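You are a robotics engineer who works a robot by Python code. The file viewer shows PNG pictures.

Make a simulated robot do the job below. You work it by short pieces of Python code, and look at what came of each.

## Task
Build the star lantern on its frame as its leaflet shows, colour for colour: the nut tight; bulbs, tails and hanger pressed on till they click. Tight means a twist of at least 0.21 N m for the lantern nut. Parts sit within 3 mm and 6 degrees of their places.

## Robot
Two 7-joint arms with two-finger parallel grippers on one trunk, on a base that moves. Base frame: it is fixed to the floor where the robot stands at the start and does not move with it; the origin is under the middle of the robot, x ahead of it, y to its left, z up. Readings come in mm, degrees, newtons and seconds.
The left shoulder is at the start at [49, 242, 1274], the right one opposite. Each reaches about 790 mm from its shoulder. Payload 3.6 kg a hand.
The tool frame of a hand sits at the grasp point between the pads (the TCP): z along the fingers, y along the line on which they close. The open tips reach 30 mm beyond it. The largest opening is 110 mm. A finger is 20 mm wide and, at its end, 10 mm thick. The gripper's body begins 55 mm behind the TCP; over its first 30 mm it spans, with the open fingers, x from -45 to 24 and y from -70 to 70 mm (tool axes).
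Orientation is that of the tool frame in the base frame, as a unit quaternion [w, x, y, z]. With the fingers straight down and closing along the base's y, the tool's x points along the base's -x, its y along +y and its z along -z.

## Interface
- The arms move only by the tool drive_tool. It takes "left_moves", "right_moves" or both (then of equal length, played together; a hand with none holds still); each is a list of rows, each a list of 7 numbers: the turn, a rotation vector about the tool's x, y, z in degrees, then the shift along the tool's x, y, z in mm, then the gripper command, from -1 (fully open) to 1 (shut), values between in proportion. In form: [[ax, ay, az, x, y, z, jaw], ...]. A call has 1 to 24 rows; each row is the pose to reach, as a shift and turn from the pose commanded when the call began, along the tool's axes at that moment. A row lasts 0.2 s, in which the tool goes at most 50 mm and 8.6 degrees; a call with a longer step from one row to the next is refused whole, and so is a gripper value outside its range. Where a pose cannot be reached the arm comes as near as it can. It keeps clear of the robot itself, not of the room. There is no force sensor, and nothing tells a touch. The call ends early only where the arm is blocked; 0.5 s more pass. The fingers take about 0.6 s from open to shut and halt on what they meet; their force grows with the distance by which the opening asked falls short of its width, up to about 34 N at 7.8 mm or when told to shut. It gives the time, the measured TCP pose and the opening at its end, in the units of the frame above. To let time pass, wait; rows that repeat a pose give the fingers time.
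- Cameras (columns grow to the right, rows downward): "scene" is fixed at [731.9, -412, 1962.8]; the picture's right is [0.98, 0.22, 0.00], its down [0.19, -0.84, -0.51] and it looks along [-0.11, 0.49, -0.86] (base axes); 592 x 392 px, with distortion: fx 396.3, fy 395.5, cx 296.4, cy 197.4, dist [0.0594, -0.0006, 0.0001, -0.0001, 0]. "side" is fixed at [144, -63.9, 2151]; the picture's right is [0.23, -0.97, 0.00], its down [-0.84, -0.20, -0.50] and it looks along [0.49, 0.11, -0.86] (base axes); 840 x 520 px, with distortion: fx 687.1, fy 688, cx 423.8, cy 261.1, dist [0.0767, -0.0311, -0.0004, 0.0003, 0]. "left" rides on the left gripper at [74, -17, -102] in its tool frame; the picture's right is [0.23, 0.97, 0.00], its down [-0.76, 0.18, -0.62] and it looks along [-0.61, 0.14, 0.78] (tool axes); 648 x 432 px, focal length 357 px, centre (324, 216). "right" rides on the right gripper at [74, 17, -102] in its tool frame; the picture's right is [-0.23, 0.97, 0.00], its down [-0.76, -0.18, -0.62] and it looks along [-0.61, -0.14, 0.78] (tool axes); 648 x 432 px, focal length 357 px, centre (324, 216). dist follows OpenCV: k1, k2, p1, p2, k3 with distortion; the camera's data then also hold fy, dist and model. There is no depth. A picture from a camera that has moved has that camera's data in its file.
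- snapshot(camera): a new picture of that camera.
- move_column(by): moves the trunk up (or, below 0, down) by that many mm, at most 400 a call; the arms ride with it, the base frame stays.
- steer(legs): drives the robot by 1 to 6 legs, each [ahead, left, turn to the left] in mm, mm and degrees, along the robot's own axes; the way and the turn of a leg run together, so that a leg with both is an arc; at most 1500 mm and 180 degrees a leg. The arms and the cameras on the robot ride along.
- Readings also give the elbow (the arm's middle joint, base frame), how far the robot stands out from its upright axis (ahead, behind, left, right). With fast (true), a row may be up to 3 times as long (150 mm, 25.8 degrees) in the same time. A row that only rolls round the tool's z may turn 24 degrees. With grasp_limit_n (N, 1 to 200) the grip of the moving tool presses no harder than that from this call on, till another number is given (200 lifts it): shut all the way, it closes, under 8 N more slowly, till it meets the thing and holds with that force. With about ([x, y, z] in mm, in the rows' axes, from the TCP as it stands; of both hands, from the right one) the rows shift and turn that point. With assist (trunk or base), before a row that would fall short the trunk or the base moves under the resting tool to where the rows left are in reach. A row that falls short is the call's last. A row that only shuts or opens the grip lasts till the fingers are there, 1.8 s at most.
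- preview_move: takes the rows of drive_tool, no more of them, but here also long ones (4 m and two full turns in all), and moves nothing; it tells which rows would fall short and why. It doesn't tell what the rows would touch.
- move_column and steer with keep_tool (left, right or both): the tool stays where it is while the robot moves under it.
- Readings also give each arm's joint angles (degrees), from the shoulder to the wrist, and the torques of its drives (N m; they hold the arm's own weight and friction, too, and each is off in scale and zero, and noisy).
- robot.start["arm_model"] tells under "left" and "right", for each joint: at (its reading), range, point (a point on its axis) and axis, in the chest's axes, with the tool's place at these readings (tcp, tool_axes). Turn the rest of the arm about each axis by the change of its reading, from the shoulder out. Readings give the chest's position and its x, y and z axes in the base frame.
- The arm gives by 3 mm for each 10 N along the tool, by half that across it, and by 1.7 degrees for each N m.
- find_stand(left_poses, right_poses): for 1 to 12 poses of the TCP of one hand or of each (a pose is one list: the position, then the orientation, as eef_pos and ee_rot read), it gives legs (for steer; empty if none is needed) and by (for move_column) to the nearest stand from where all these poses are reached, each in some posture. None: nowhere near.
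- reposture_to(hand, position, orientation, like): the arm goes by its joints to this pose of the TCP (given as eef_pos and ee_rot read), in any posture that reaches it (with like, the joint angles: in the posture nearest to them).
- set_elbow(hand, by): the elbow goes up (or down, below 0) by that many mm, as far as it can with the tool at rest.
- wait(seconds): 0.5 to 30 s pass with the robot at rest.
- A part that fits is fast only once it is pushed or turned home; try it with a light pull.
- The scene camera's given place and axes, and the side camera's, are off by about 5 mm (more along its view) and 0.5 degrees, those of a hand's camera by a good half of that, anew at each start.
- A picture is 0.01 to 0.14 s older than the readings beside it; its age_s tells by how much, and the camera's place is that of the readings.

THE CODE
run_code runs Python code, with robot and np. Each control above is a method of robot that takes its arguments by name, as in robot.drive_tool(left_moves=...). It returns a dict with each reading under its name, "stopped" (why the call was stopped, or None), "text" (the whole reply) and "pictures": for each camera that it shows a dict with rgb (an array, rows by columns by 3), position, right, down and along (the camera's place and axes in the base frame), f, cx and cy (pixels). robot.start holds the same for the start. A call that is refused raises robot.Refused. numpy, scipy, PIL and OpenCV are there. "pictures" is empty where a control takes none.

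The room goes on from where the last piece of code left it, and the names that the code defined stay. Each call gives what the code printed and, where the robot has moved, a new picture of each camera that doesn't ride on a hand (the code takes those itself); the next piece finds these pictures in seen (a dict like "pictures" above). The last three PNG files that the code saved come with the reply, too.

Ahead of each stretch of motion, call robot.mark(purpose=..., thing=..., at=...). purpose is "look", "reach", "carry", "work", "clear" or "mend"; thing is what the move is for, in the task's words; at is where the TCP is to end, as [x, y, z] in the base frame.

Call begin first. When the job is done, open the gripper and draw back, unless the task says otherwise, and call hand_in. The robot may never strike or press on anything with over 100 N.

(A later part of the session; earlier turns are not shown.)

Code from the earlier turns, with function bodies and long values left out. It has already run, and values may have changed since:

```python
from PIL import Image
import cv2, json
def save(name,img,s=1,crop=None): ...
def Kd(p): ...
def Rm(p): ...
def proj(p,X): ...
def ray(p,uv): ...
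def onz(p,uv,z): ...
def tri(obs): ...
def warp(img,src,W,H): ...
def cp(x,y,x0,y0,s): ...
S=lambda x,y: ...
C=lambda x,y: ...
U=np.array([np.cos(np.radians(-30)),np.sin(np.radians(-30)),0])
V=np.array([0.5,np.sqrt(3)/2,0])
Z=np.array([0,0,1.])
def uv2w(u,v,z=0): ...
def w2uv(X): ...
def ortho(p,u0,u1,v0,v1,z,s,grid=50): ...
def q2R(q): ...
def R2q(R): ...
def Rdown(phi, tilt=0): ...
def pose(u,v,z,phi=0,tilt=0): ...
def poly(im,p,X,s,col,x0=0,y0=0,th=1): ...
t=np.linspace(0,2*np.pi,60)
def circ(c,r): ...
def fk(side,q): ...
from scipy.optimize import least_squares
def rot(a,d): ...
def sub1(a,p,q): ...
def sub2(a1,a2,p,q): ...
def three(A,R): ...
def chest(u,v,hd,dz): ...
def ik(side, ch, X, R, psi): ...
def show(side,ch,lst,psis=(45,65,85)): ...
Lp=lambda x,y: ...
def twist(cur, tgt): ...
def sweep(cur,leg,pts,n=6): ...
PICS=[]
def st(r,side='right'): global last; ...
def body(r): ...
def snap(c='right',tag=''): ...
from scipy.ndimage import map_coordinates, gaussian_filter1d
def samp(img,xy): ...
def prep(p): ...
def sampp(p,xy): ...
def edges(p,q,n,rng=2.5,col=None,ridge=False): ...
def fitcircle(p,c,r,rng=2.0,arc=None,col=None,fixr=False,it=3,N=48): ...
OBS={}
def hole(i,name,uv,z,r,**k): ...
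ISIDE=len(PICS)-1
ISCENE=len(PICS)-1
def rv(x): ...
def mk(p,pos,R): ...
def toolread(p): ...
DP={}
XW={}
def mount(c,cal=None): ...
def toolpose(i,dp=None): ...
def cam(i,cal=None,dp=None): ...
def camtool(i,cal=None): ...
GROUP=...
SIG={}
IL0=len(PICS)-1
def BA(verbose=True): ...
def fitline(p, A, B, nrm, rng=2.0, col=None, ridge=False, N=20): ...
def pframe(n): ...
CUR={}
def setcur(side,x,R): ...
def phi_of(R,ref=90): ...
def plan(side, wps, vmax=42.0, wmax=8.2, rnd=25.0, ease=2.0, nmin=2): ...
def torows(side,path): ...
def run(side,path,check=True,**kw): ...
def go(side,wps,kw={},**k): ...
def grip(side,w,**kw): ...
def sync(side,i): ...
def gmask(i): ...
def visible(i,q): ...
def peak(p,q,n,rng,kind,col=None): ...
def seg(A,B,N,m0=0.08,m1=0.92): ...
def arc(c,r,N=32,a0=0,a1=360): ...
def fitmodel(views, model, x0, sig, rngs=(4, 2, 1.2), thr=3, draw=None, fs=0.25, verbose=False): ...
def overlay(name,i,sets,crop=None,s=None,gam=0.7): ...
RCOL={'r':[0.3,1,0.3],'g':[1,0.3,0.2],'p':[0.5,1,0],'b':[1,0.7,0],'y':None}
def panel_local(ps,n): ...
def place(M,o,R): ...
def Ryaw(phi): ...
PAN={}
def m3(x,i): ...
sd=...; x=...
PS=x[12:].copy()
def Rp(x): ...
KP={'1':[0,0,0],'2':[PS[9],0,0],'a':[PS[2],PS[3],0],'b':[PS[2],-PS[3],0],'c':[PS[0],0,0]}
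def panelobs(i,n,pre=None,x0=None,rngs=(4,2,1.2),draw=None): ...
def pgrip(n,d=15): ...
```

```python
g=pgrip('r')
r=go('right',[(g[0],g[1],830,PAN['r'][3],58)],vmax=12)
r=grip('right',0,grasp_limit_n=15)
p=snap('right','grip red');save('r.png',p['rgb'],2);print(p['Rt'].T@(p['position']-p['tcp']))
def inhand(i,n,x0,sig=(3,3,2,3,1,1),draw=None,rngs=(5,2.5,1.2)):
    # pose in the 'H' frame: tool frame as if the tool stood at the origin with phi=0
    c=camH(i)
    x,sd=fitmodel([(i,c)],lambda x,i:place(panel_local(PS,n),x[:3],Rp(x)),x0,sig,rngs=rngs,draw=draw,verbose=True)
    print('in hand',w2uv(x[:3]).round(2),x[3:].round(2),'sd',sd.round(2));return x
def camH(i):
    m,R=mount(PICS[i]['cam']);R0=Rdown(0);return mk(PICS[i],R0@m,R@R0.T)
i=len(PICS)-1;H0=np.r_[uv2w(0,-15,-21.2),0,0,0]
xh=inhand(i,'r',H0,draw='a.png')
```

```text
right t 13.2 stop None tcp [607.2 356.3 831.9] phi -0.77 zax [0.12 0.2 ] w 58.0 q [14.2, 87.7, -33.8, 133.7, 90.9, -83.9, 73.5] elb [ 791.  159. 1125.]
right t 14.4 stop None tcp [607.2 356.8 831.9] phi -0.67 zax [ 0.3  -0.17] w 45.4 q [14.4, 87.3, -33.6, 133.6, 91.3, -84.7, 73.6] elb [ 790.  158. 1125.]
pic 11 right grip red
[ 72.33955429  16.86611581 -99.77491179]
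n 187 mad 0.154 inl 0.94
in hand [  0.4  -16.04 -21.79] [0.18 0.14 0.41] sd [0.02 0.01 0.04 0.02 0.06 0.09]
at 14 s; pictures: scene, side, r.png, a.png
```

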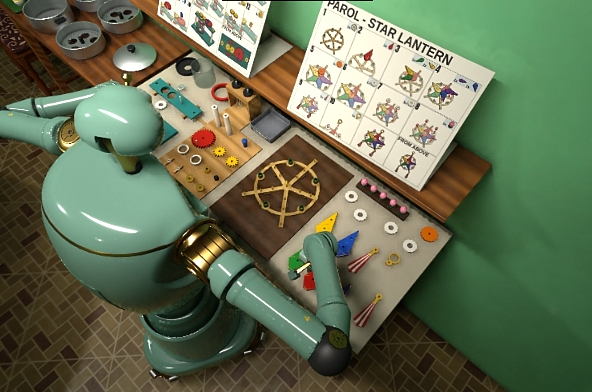

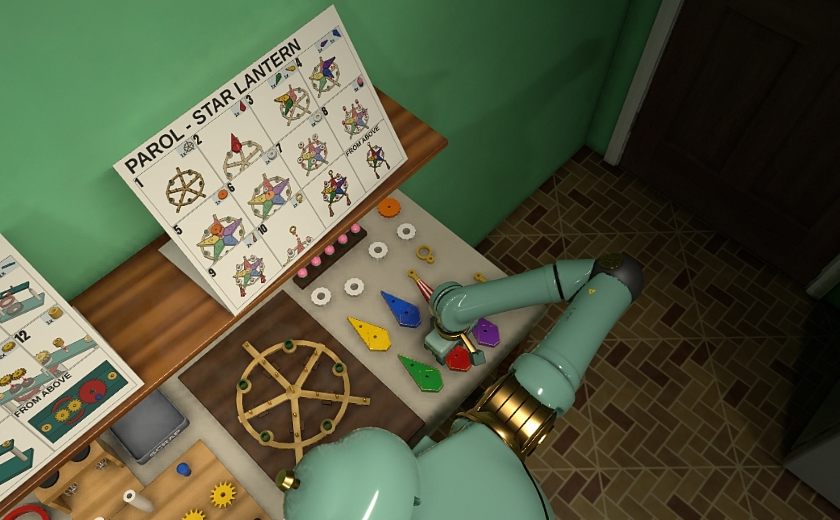

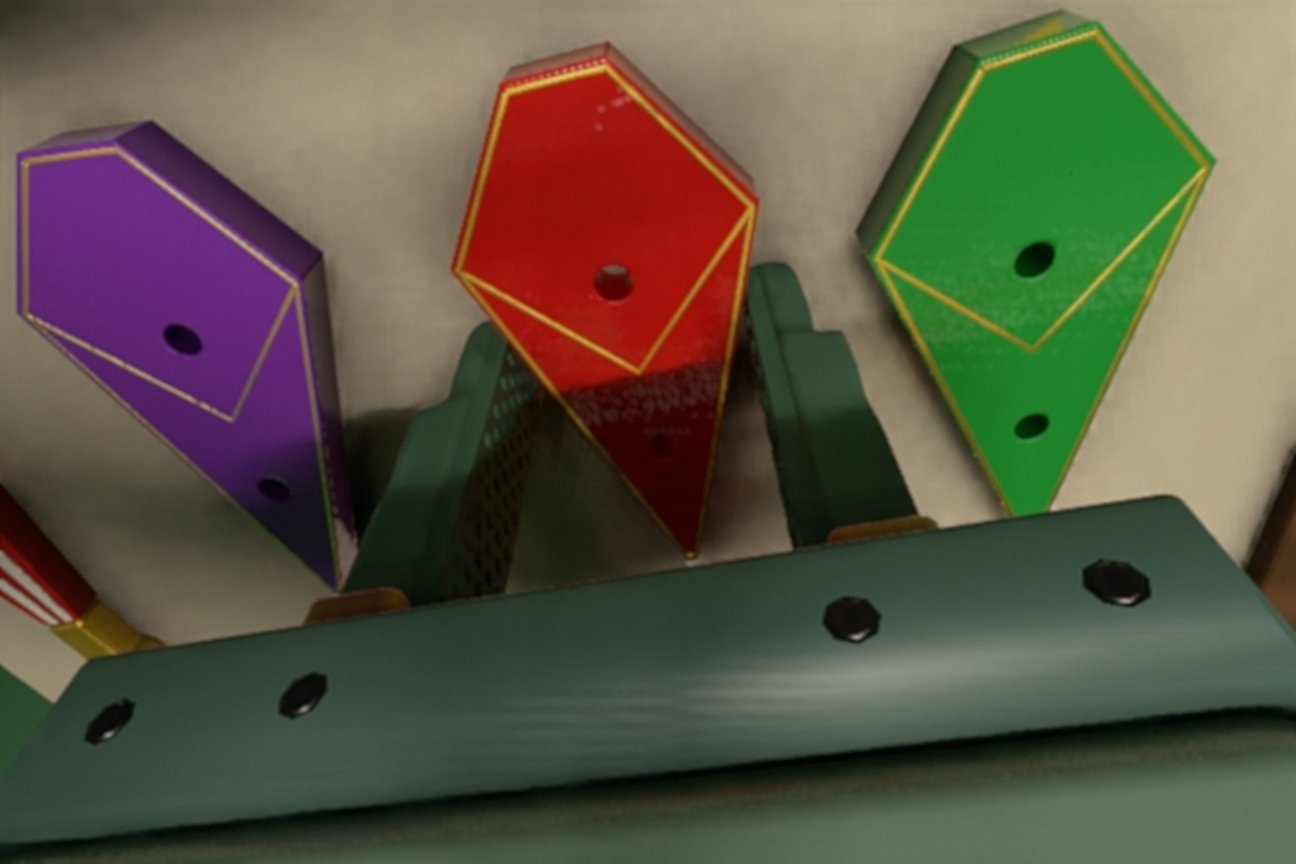

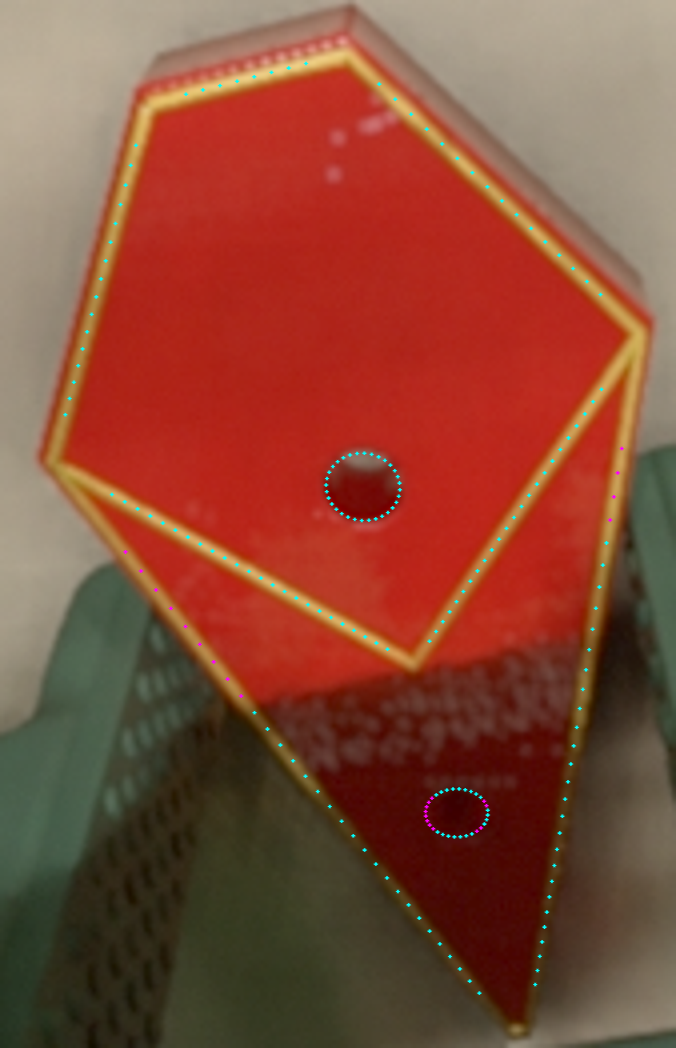

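```python
for n in 'gp': panelobs(11,n,rngs=(3,1.2))
save('a.png',PICS[ISIDE]['rgb'],12,(395,100,475,180));save('b.png',PICS[ISCENE]['rgb'],12,(420,150,505,235))
ps=snap('side','wrist');pc=snap('scene','wrist')
cs_=cam(len(PICS)-2);cc_=cam(len(PICS)-1);W_=np.array(last['right_eef_pos'])+[0,0,190];E_=np.array(last['right_elbow'])
ims=[]
for i,c in((len(PICS)-2,cs_),(len(PICS)-1,cc_)):
    v=W_-c['position'];v/=np.linalg.norm(v);a=np.cross(v,Z);a/=np.linalg.norm(a);b=np.cross(v,a)
    sets=[(proj(c,W_+r_*(np.outer(np.cos(t),a)+np.outer(np.sin(t),b))),col) for r_,col in((40,(255,0,0)),(50,(255,255,0)))]+[(proj(c,np.linspace(W_,E_,30)),(0,0,255))]
    q=proj(c,W_)[0].astype(int);h=60 if c is cs_ else 40
    overlay('t.png',i,sets,crop=[q[0]-h,q[1]-h,q[0]+h,q[1]+h],s=6 if c is cs_ else 9,gam=1);ims.append(np.array(Image.open('t.png')))
import os;os.remove('t.png');save('c.png',np.hstack(ims))
```

```text
n 195 mad 0.208 inl 0.98
11 g [532.83 354.72 809.01] [ 4.28 -0.19 -0.3 ]
n 207 mad 0.146 inl 0.98
11 p [692.08 333.78 809.58] [-6.52  0.15  0.11]
pic 12 side wrist
pic 13 scene wrist
at 14 s; pictures: a.png, b.png, c.png
```

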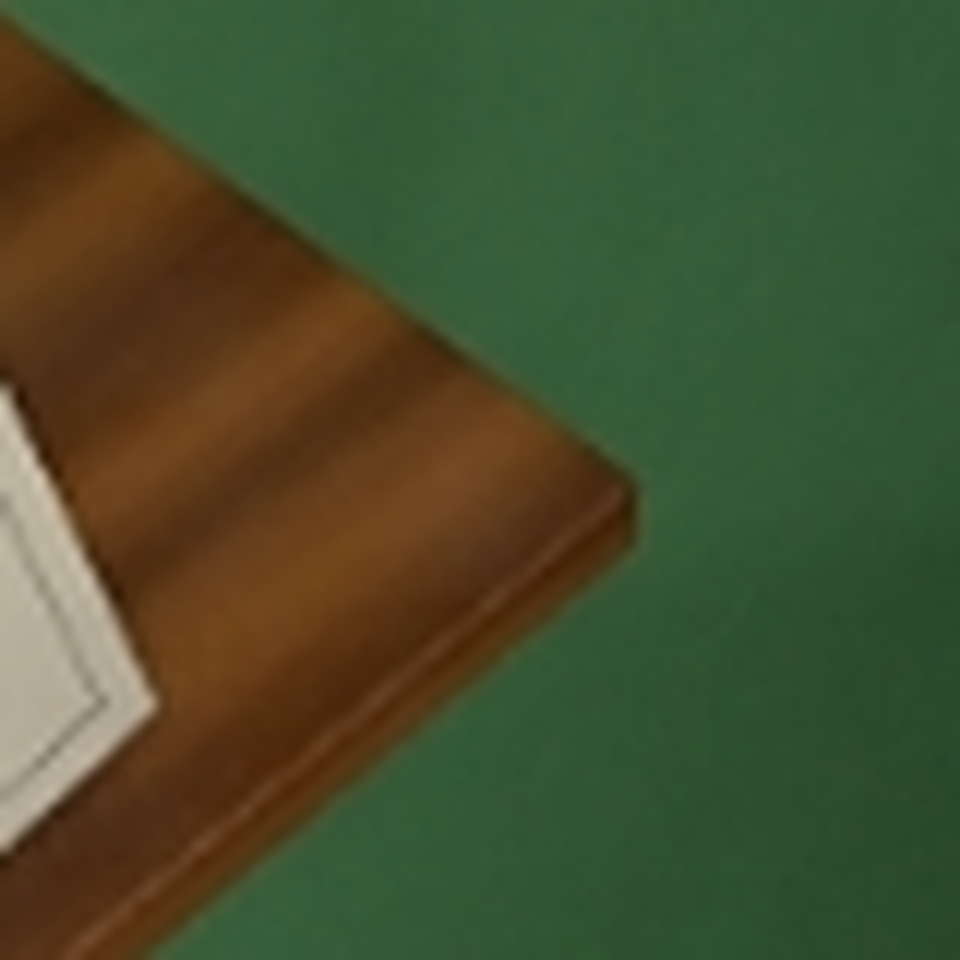

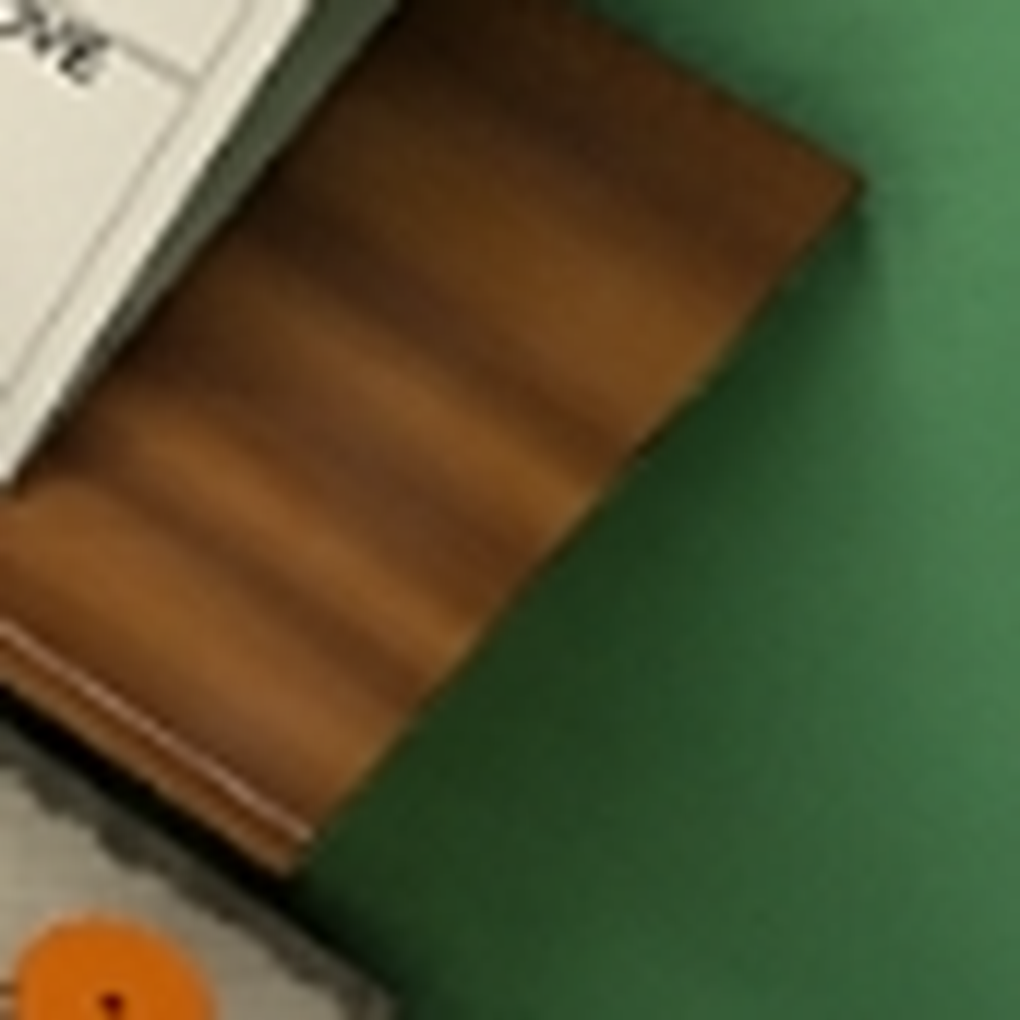

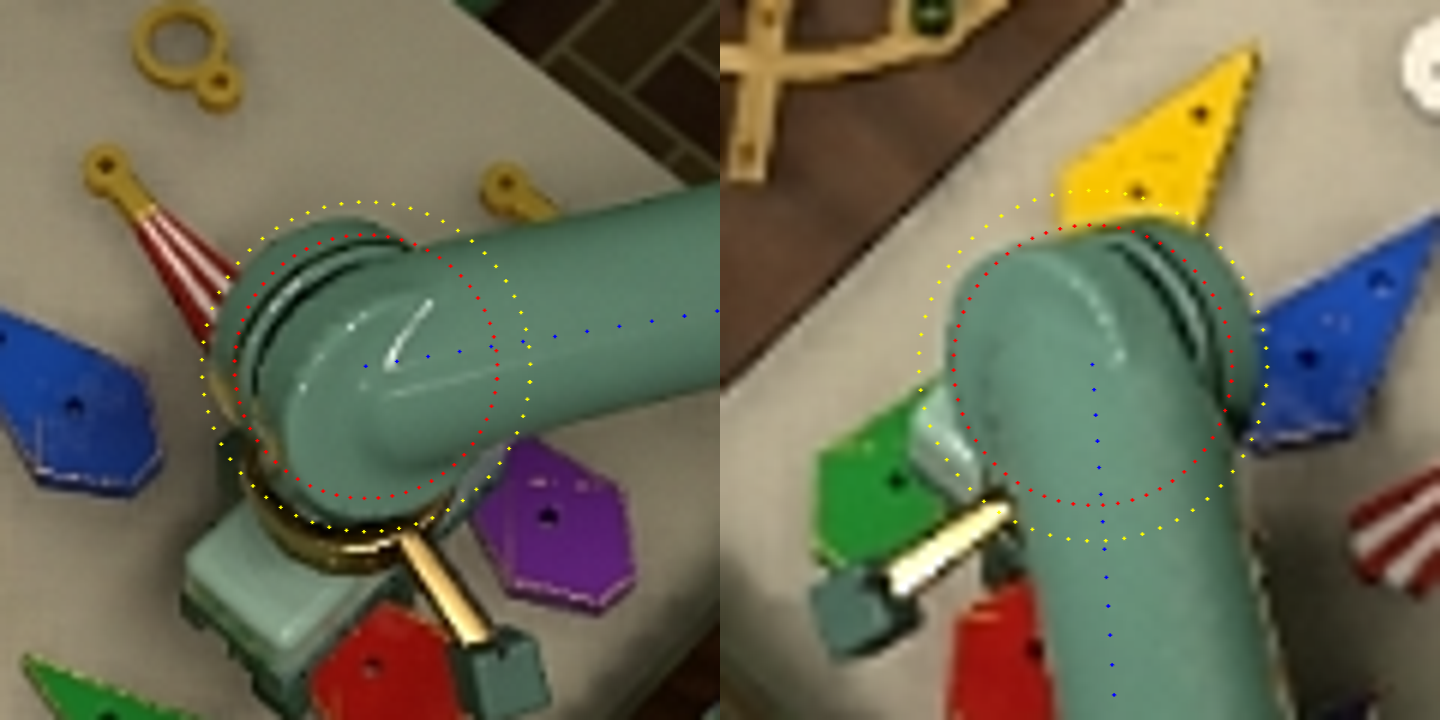

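```python
for n,a,b in[('top',(630,487),(313,838)),('bot',(636,545),(292,877))]:
    X,e=tri([(cam(ISIDE),cp(*a,395,100,12)),(cam(ISCENE),cp(*b,420,150,12))]);print(n,w2uv(X).round(1),e)
for uv in [cp(0,1095,0,230,4),cp(700,570,0,230,4),cp(1150,203,0,230,4)]: print(w2uv(onz(cam(ISIDE),uv,1131)).round(1))
SK=np.array([w2uv(XW[f's{k}']) for k in range(1,6)]);print(SK.mean(0),np.linalg.norm(SK[:,:2]-SK.mean(0)[:2],axis=1),np.degrees(np.arctan2(-(SK[:,0]-SK[:,0].mean()),SK[:,1]-SK[:,1].mean())))
im=ortho(cam(0),280,460,380,660,810,5,grid=10);im2=ortho(cam(ISIDE),280,460,380,660,810,5,grid=10);save('a.png',np.hstack([im,im2]))
```

```text
top [ 809.3  564.1 1141.5] [array([-0.42, -0.74]), array([-0.51,  0.48])]
bot [ 810.3  563.2 1127.5] [array([-0.42, -0.74]), array([-0.51,  0.48])]
[[ -95.4  582.7 1131. ]]
[[ 181.5  564.6 1131. ]]
[[ 406.5  560.6 1131. ]]
[324.13111119 527.87603266 824.27363972] [101.24203538 100.81954046 101.76614156 101.79645152 101.16184756] [ -36.722637   -107.96348178  179.65324581  107.51972781   35.50448455]
at 14 s; pictures: a.png
```

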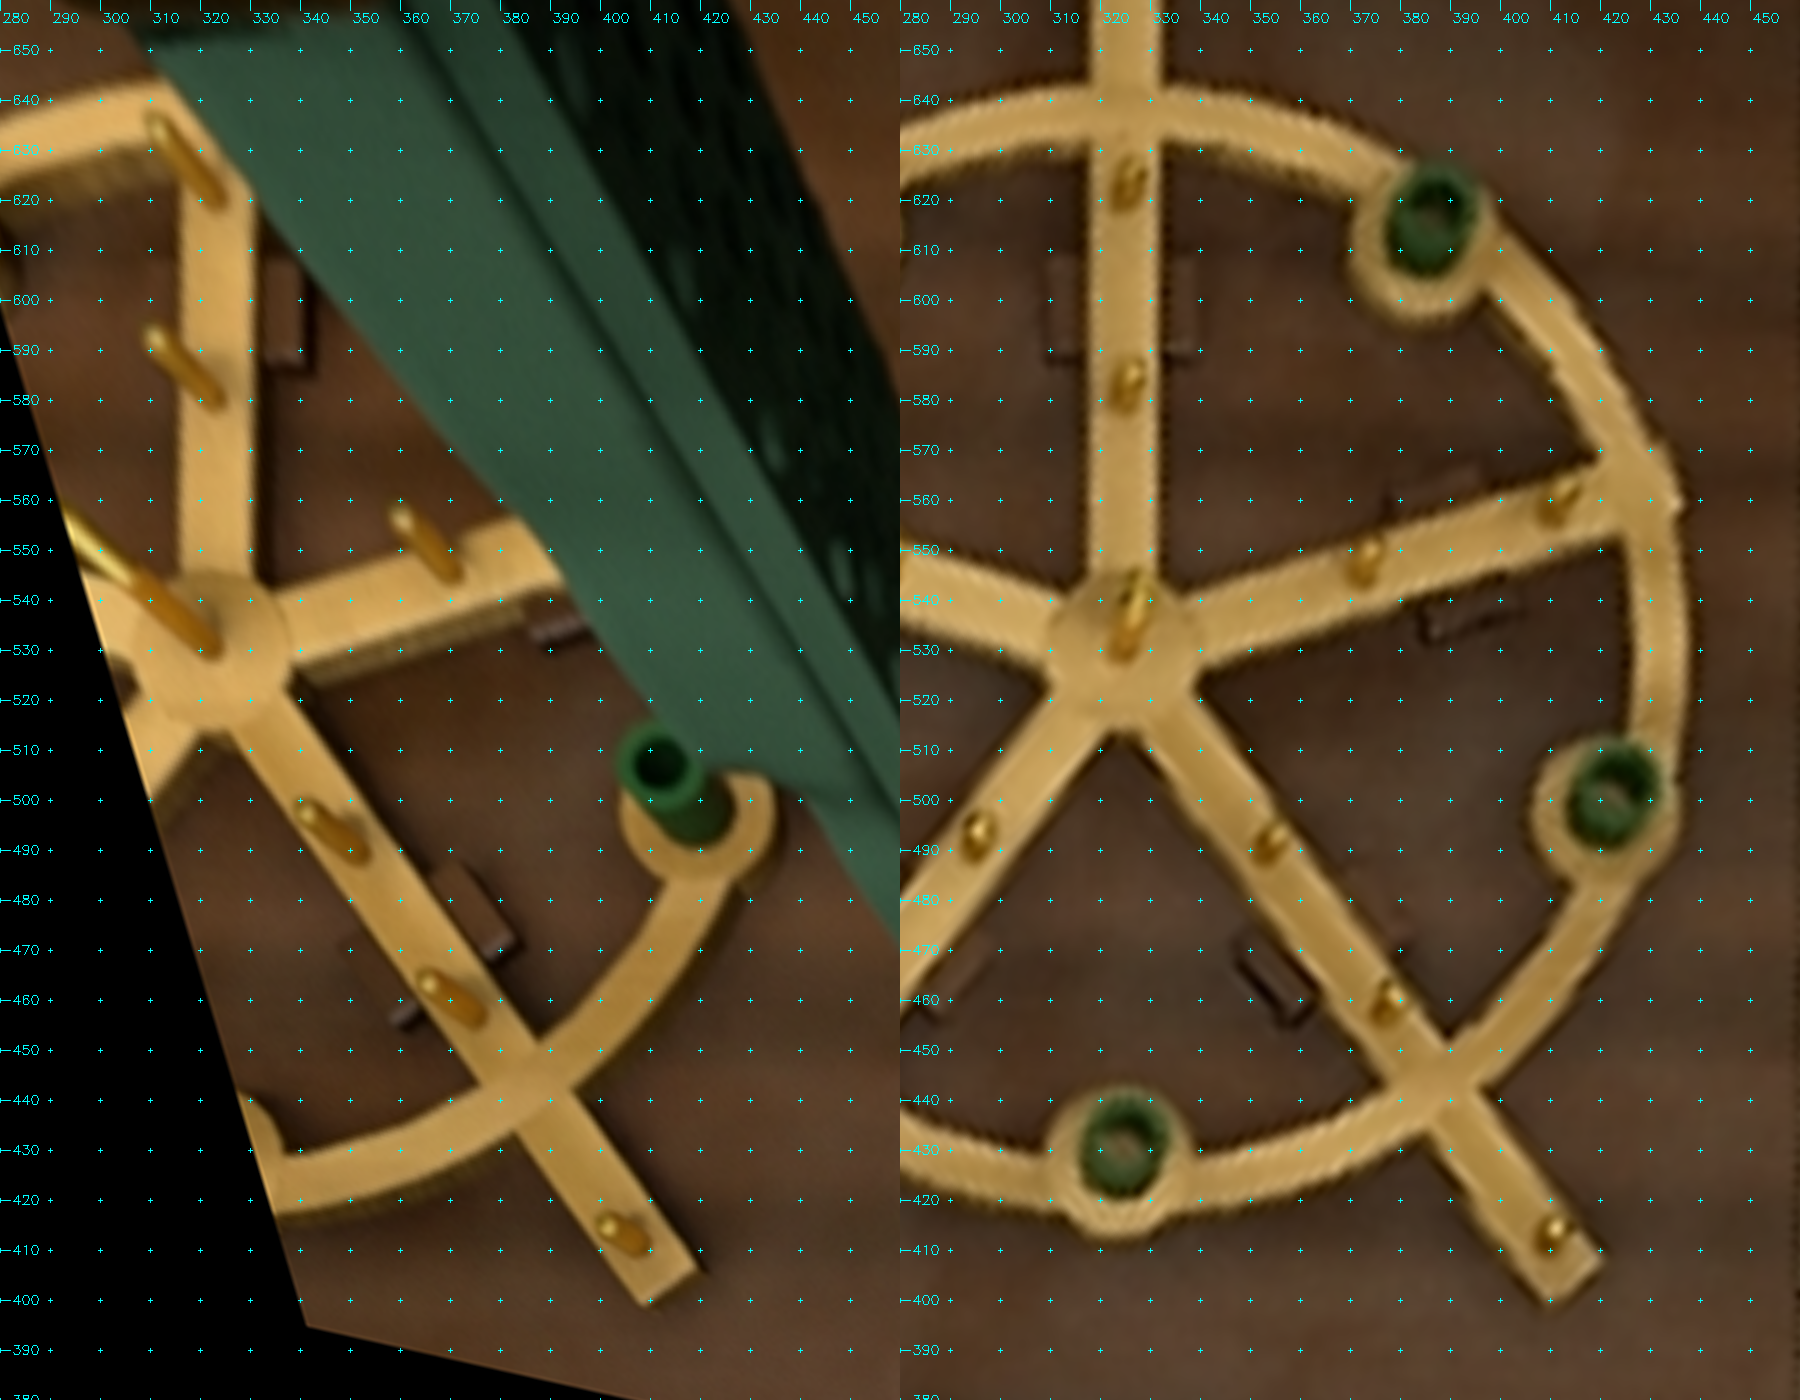

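```python
def clear(r,side='right'):
    R=q2R(r[side+'_ee_rot']);W=w2uv(np.array(r[side+'_eef_pos'])-190*R[:,2]);E=w2uv(r[side+'_elbow'])
    def d(p): return np.hypot(max(560-p[1],0),max(1125-p[2],p[2]-1143,0))
    return round(d(W)-48,1),round(min(d(W+(E-W)*s) for s in np.linspace(0.1,1,40))-36,1),round(d(E)-55,1)
robot.mark(purpose='carry',thing='red star point',at=uv2w(324,594,847).round().tolist())
r=go('right',[(605,359,876,-0.4,0),(415,505,874,-0.4,0)],vmax=36,rnd=20);print(clear(r))
p=snap('right','carry red');save('r.png',p['rgb'],2);i=len(PICS)-1
xh=inhand(i,'r',xh)
```

```text
right t 16.9 stop None tcp [413.3 505.7 873.2] phi -0.67 zax [ 0.35 -0.07] w 45.3 q [59.9, 36.5, -55.7, 111.1, 113.7, -136.7, 112.9] elb [646. 346. 993.]
(np.float64(34.1), np.float64(62.2), np.float64(196.9))
pic 14 right carry red
n 192 mad 0.165 inl 0.98
in hand [  0.42 -16.11 -21.82] [0.1  0.24 0.41] sd [0.02 0.01 0.05 0.02 0.06 0.1 ]
at 17 s; pictures: scene, side, r.png
```

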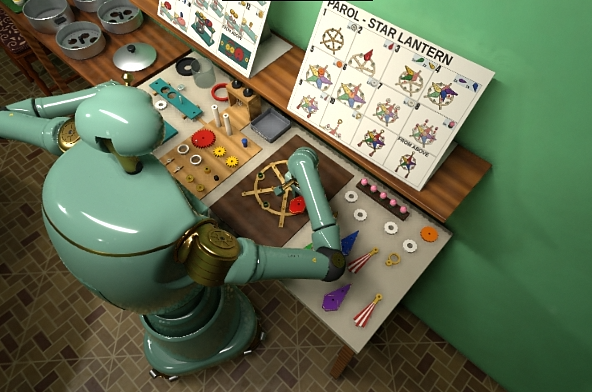

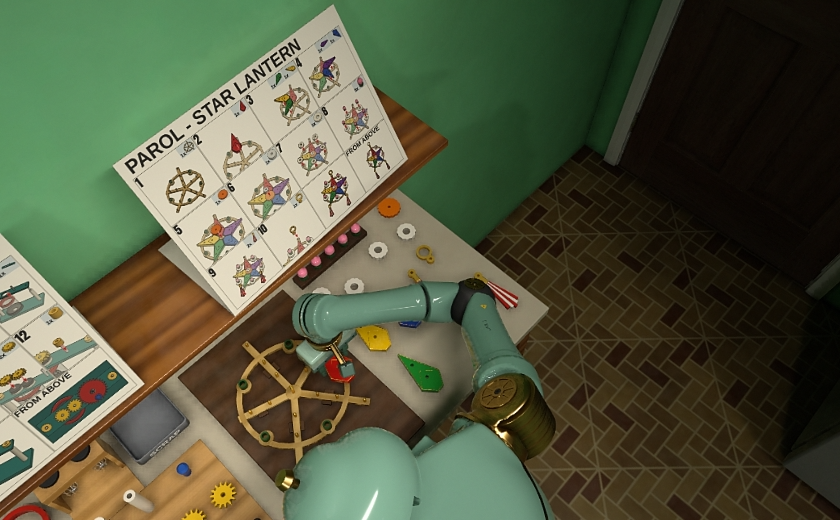

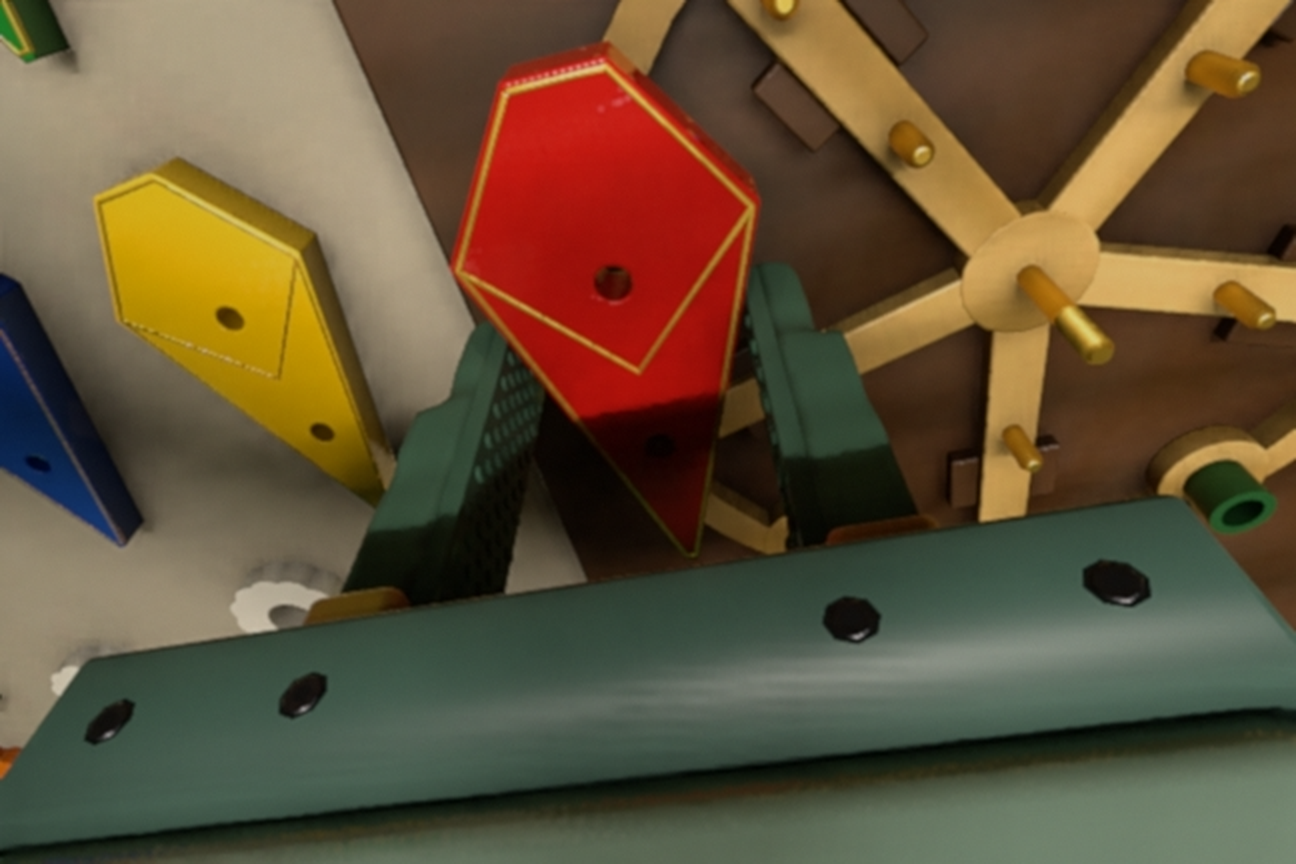

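```python
def hole2(i,name,uv,z,r,**k):
    c_=cam(i);c0=onz(c_,uv,z)[0] if uv is not None else XW[name];prep(PICS[i]);c_=cam(i)
    c,rr,e=fitcircle(c_,c0,r,**k);OBS[(i,name)]=proj(c_,c)[0];print(i,name,w2uv(c).round(2),round(rr,2),round(e,2))
for n,uv in {'y1':(230,318),'y2':(322,432),'b2':(38,464)}.items(): hole2(14,n,Lp(*uv),808.8,3.35)
hole2(14,'s5',Lp(1243,511),824.3,5);hole2(14,'s5',Lp(1243,511),824.3,8);hole2(0,'s2',cp(308,932,490,10,7),824.3,5)
BA()
save('a.png',PICS[14]['rgb'],7,(430,10,648,280))
```

```text
14 y1 [520.97 495.93 808.8 ] 3.38 0.09
14 y2 [516.91 535.41 808.8 ] 3.26 0.07
14 b2 [607.16 526.75 808.8 ] 3.19 0.2
14 s5 [263.01 613.06 824.3 ] 5.25 0.13
14 s5 [263.05 612.77 824.3 ] 8.35 0.18
0 s2 [419.5  498.08 824.3 ] 5.04 0.09
left [-4.07  4.69  4.32 -0.28 -0.17 -0.1 ] sd [0.46 0.64 0.59 0.2  0.2  0.12]
right [-0.84  2.34  3.69 -0.01  0.07 -0.29] sd [0.3  0.28 0.57 0.08 0.11 0.08]
side [ 2.23 -2.04 -0.07 -0.07  0.08 -0.09] sd [3.78 4.39 3.12 0.17 0.16 0.09]
scene [ 7.53  1.04  8.85  0.28  0.29 -0.23] sd [3.5  3.46 3.64 0.19 0.15 0.09]
pad [ 9.46 29.8 ] fing [[-0.1, -0.3], [0.2, 0.7], [0.4, 0.2], [-0.6, -0.4], [-0.0, -0.0], [0.1, -0.1], [-0.1, -0.0], [-0.0, 0.2]]
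0 right rms 0.09 [ 0.03 -0.54  0.24 -0.02 -0.01 -0.07] []
1 left rms 0.26 [ 0.11 -0.51 -0.22 -0.02  0.01 -0.02] []
4 right rms 0.05 [-0.09  0.51 -0.47  0.02 -0.04 -0.02] []
5 left rms 0.25 [-0.38  0.24  0.02 -0.   -0.    0.03] []
6 side rms 0.14  []
7 scene rms 0.23  []
8 left rms 0.05 [ 0.31  0.29  0.37  0.01 -0.03  0.03] []
9 right rms 0.22 [ 0.2   0.38  0.35  0.04 -0.03  0.01] []
10 right rms 0.05 [-0.74 -0.42  0.05 -0.02  0.03  0.04] []
11 right rms 0.05 [-0.17  0.52 -0.29  0.05  0.09 -0.02] []
14 right rms 0.06 [ 0.56 -0.49 -0.15 -0.06 -0.05  0.06] []
{'b1': [607.8, 487.1, 808.6], 'b2': [608.1, 527.0, 808.6], 'ba': [581.0, 478.4, 808.6], 'bb': [634.6, 478.1, 808.6], 'bc': [607.6, 451.6, 808.6], 'board1': [461.5, 294.6, 803.4], 'board2': [464.4, 727.1, 803.4], 'board3': [186.0, 728.4, 803.4], 'bulb1': [514.4, 711.5, 833.4], 'bulb2': [554.5, 711.3, 833.4], 'bulb3': [594.5, 711.1, 833.4], 'bulb4': [634.5, 711.3, 833.4], 'bulb5': [674.6, 711.5, 833.4], 'bush': [67.4, 391.5, 820.9], 'g1': [532.3, 355.2, 808.6], 'g2': [529.4, 395.0, 808.6], 'ga': [506.1, 344.4, 808.6], 'gb': [559.8, 348.5, 808.6], 'gc': [534.9, 319.9, 808.6], 'gear1': [104.3, 475.5, 813.7], 'gear2': [37.6, 476.2, 814.8], 'hang_e': [744.0, 542.4, 804.0], 'orange': [782.4, 711.6, 803.2], 'p1': [692.1, 334.4, 808.6], 'p2': [696.6, 374.1, 808.6], 'pa': [664.4, 328.7, 808.6], 'pb': [717.8, 322.6, 808.6], 'pc': [688.1, 299.1, 808.6], 'post': [-168.9, 377.8, 938.3], 'r1': [607.0, 342.4, 808.6], 'r2': [607.2, 382.3, 808.6], 'ra': [580.0, 333.8, 808.6], 'rb': [633.7, 333.4, 808.6], 'rg': [-53.2, 476.0, 814.0], 's1': [384.3, 608.9, 825.3], 's2': [419.9, 496.9, 825.3], 's3': [323.1, 426.0, 825.3], 's4': [226.6, 497.1, 825.3], 's5': [264.9, 610.6, 825.3], 'sp1': [-1.3, 560.8, 905.8], 'sp2': [-60.6, 560.7, 905.7], 't1':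 [688.9, 548.0, 806.4], 't2': [785.2, 434.6, 806.4], 'tablecorner': [835.0, 272.7, 789.6], 'tealc': [-151.0, 320.9, 815.0], 'tealc2': [-399.2, 316.9, 832.8], 'w1': [510.0, 652.4, 805.9], 'w2': [576.0, 616.3, 805.9], 'w3': [679.4, 645.3, 805.9], 'w4': [760.1, 633.3, 805.9], 'w5': [-305.0, 479.0, 805.9], 'wash': [-65.4, 326.6, 813.7], 'woodc': [-104.4, 298.7, 802.0], 'y1': [521.9, 496.0, 808.6], 'y2': [517.8, 535.5, 808.6]}
at 17 s; pictures: a.png
```

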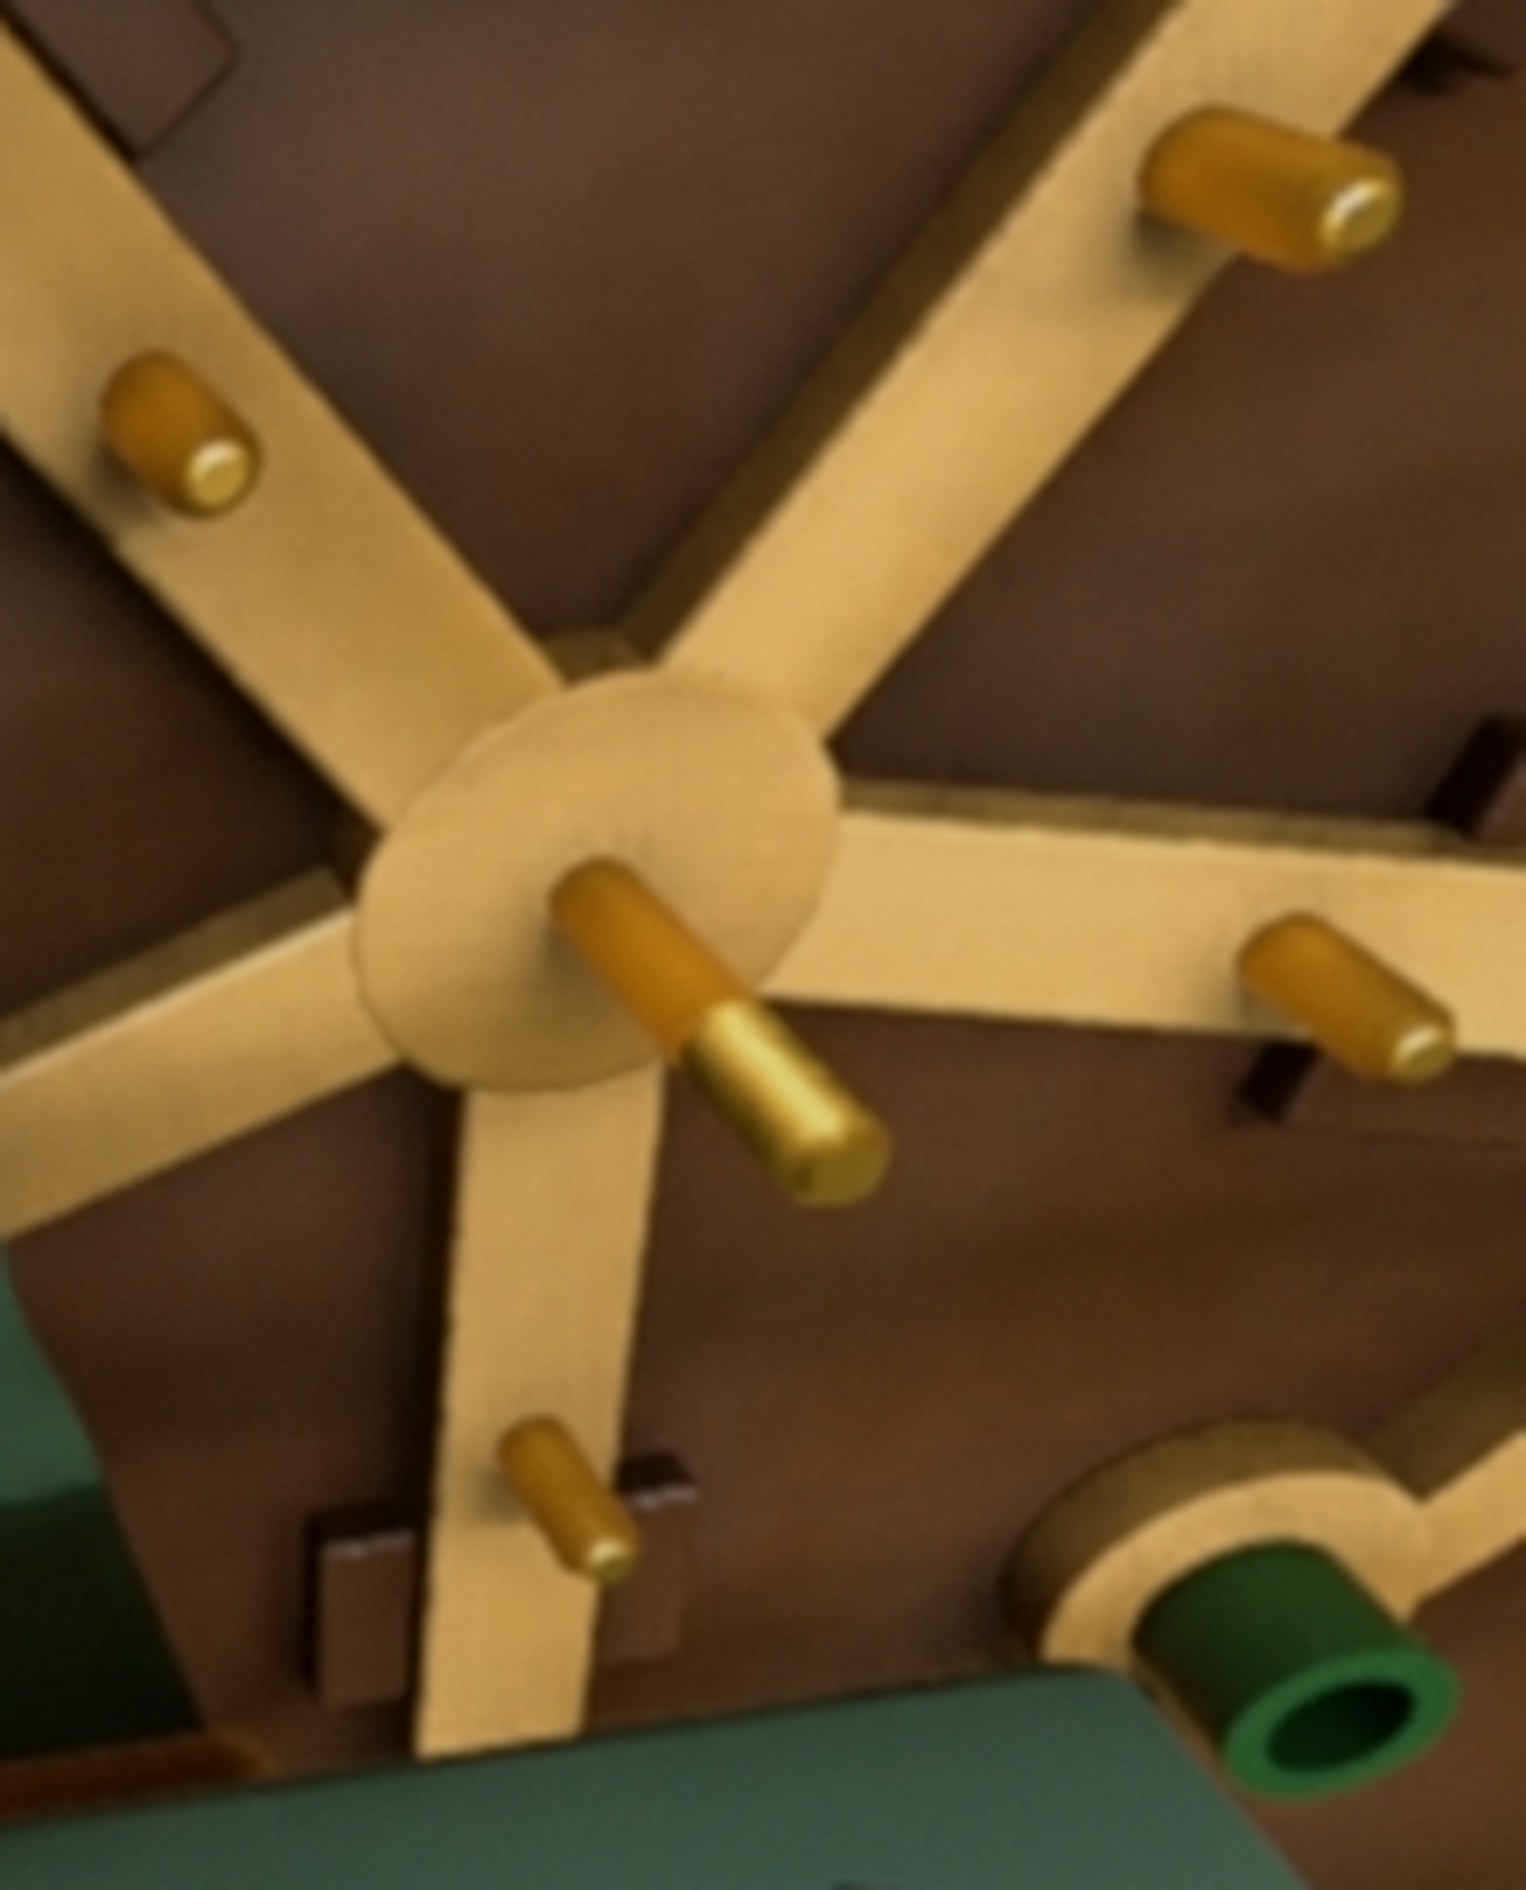

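```python
FN=['hw','r1','dp','pr','ph','ptr','SR','sh','sro','sri','str','sth','TR','tr','th','ttr','padr','hubr','ri','ro']
FS=dict(zip(FN,[7,50,39.9,2.6,12,1.6,101.6,12.5,8.3,5.2,3,36,146,3,9,1.9,15,16,105,114]))
def cyl(c,cl,r,z0,z1,N=6,base=True,zb=0):
    # silhouette lines of an upright cylinder, cl: camera position in local axes
    d=(cl-np.array(c))[:2];D=np.linalg.norm(d);a0=np.degrees(np.arctan2(d[1],d[0]));da=np.degrees(np.arccos(min(r/D,1)));out=[]
    for s in(-1,1):
        a=np.radians(a0+s*da);pp=np.array([c[0]+r*np.cos(a),c[1]+r*np.sin(a),0]);out.append((*seg(pp+z0*Z,pp+z1*Z,N,0,1),'edge',None))
    if base: out.append((*arc([c[0],c[1],zb],r,6,a0-70,a0+70),'edge',None))
    return out
def pol(r,a,z=0): return np.array([r*np.cos(np.radians(a)),r*np.sin(np.radians(a)),z])
def frame_local(F,cl,parts='all',skip=()):
    out=[]
    for k in range(5):
        a=72*k;Rk=rot(Z,a)
        if k not in skip:
            for s in(-1,1): out.append((*seg(Rk@[20,s*F['hw'],0],Rk@[100,s*F['hw'],0],28,0,1),'edge',None))
            for r in(F['r1'],F['r1']+F['dp']):
                c=pol(r,a);out+=cyl(c,cl,F['pr'],1.5,F['ph']-3);out.append((*arc(c+F['ph']*Z,F['ptr'],8),'edge',None))
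        if k in(0,2,3):
            for s in(-1,1): out.append((*seg(Rk@[118,s*F['hw'],0],Rk@[150,s*F['hw'],0],12,0,1),'edge',None))
            c=pol(F['TR'],a);out+=cyl(c,cl,F['tr'],1.5,F['th']-3);out.append((*arc(c+F['th']*Z,F['ttr'],8),'edge',None))
        if 'nosock' not in parts:
            c=pol(F['SR'],a+36);out+=[(*arc(c+F['sh']*Z,F['sri'],24),'edge',None),(*arc(c+F['sh']*Z,F['sro'],28),'edge',None)]+cyl(c,cl,F['sro'],1.5,F['sh']-1,base=False)
        if 'ring' in parts:
            for a0,a1 in((a+6,a+25),(a+47,a+66)):
                for r in(F['ri'],F['ro']): out.append((*arc([0,0,0],r,10,a0,a1),'edge',None))
    if 'nostud' not in parts:
        out+=cyl([0,0,0],cl,F['str'],16,F['sth']-2,N=12,base=not skip)
        a0=np.degrees(np.arctan2(cl[1],cl[0]));out.append((*arc([0,0,F['sth']],F['str'],8,a0+120,a0+240),'edge',None))
    return out
POUT=np.array([[-36.6,8.5],[-9,28.2],[78,1.2],[78,-1.2],[-9,-28.2],[-36.6,-8.5]])
def occlude(i,c,hulls,dil=5):
    PICS[i].pop('mask',None);m=gmask(i).copy();m2=np.zeros_like(m)
    for X in hulls: cv2.fillConvexPoly(m2,cv2.convexHull(np.int32(np.round(np.clip(proj(c,X),-3000,3000)))),1)
    PICS[i]['mask']=m|cv2.dilate(m2,np.ones((dil,dil),np.uint8))
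def unocc(i): PICS[i].pop('mask',None)
def panelhull(x):
    L=np.vstack([np.c_[POUT,np.full(6,z)] for z in(0,-12)]);return x[:3]+L@Rp(x).T
def H2W(i,X):
    x,Rt=toolpose(i);return x+(np.atleast_2d(X)@Rdown(0))@Rt.T
occlude(14,camH(14),[panelhull(xh)])
CAMS={i:cam(i) for i in(0,14)}
def mf(x,i):
    F=dict(zip(FN,x[6:]));R=Rp(x);cl=R.T@(CAMS[i]['position']-x[:3]);return place(frame_local(F,cl,'ring'),x[:3],R)
FR=np.r_[uv2w(323.8,528,812.8),-0.4,0,0]
x0=np.r_[FR,[FS[k] for k in FN]]
x,sd=fitmodel([(i,CAMS[i]) for i in(0,14)],mf,x0,[3,3,3,2,0,0]+[1]*len(FN),rngs=(3,2,1.5,1.2),draw='a.png',verbose=True)
print(w2uv(x[:3]).round(2),x[3:6].round(2),{k:(round(v,2),round(s,2)) for k,v,s in zip(FN,x[6:].tolist(),sd[6:].tolist())})
overlay('a.png',14,[(proj(CAMS[14],np.vstack([m[0] for m in mf(x,14)])),(0,255,255))],crop=[350,0,648,280],s=5)
overlay('b.png',0,[(proj(CAMS[0],np.vstack([m[0] for m in mf(x,0)])),(0,255,255))],crop=[490,10,648,240],s=6)
```

```text
n 680 mad 0.297 inl 0.88
[325.11 527.08 813.39] [-0.34  0.    0.  ] {'hw': (6.9, 0.01), 'r1': (49.16, 0.04), 'dp': (39.64, 0.18), 'pr': (2.81, 0.02), 'ph': (13.63, 0.08), 'ptr': (1.1, 0.04), 'SR': (101.94, 0.18), 'sh': (12.72, 0.13), 'sro': (8.32, 0.06), 'sri': (5.19, 0.08), 'str': (2.83, 0.04), 'sth': (35.19, 0.13), 'TR': (145.22, 0.21), 'tr': (2.5, 0.08), 'th': (11.58, 0.37), 'ttr': (1.28, 0.1), 'padr': (15.0, 1.19), 'hubr': (16.0, 1.19), 'ri': (103.45, 0.1), 'ro': (111.71, 0.07)}
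at 17 s; pictures: a.png, b.png
```

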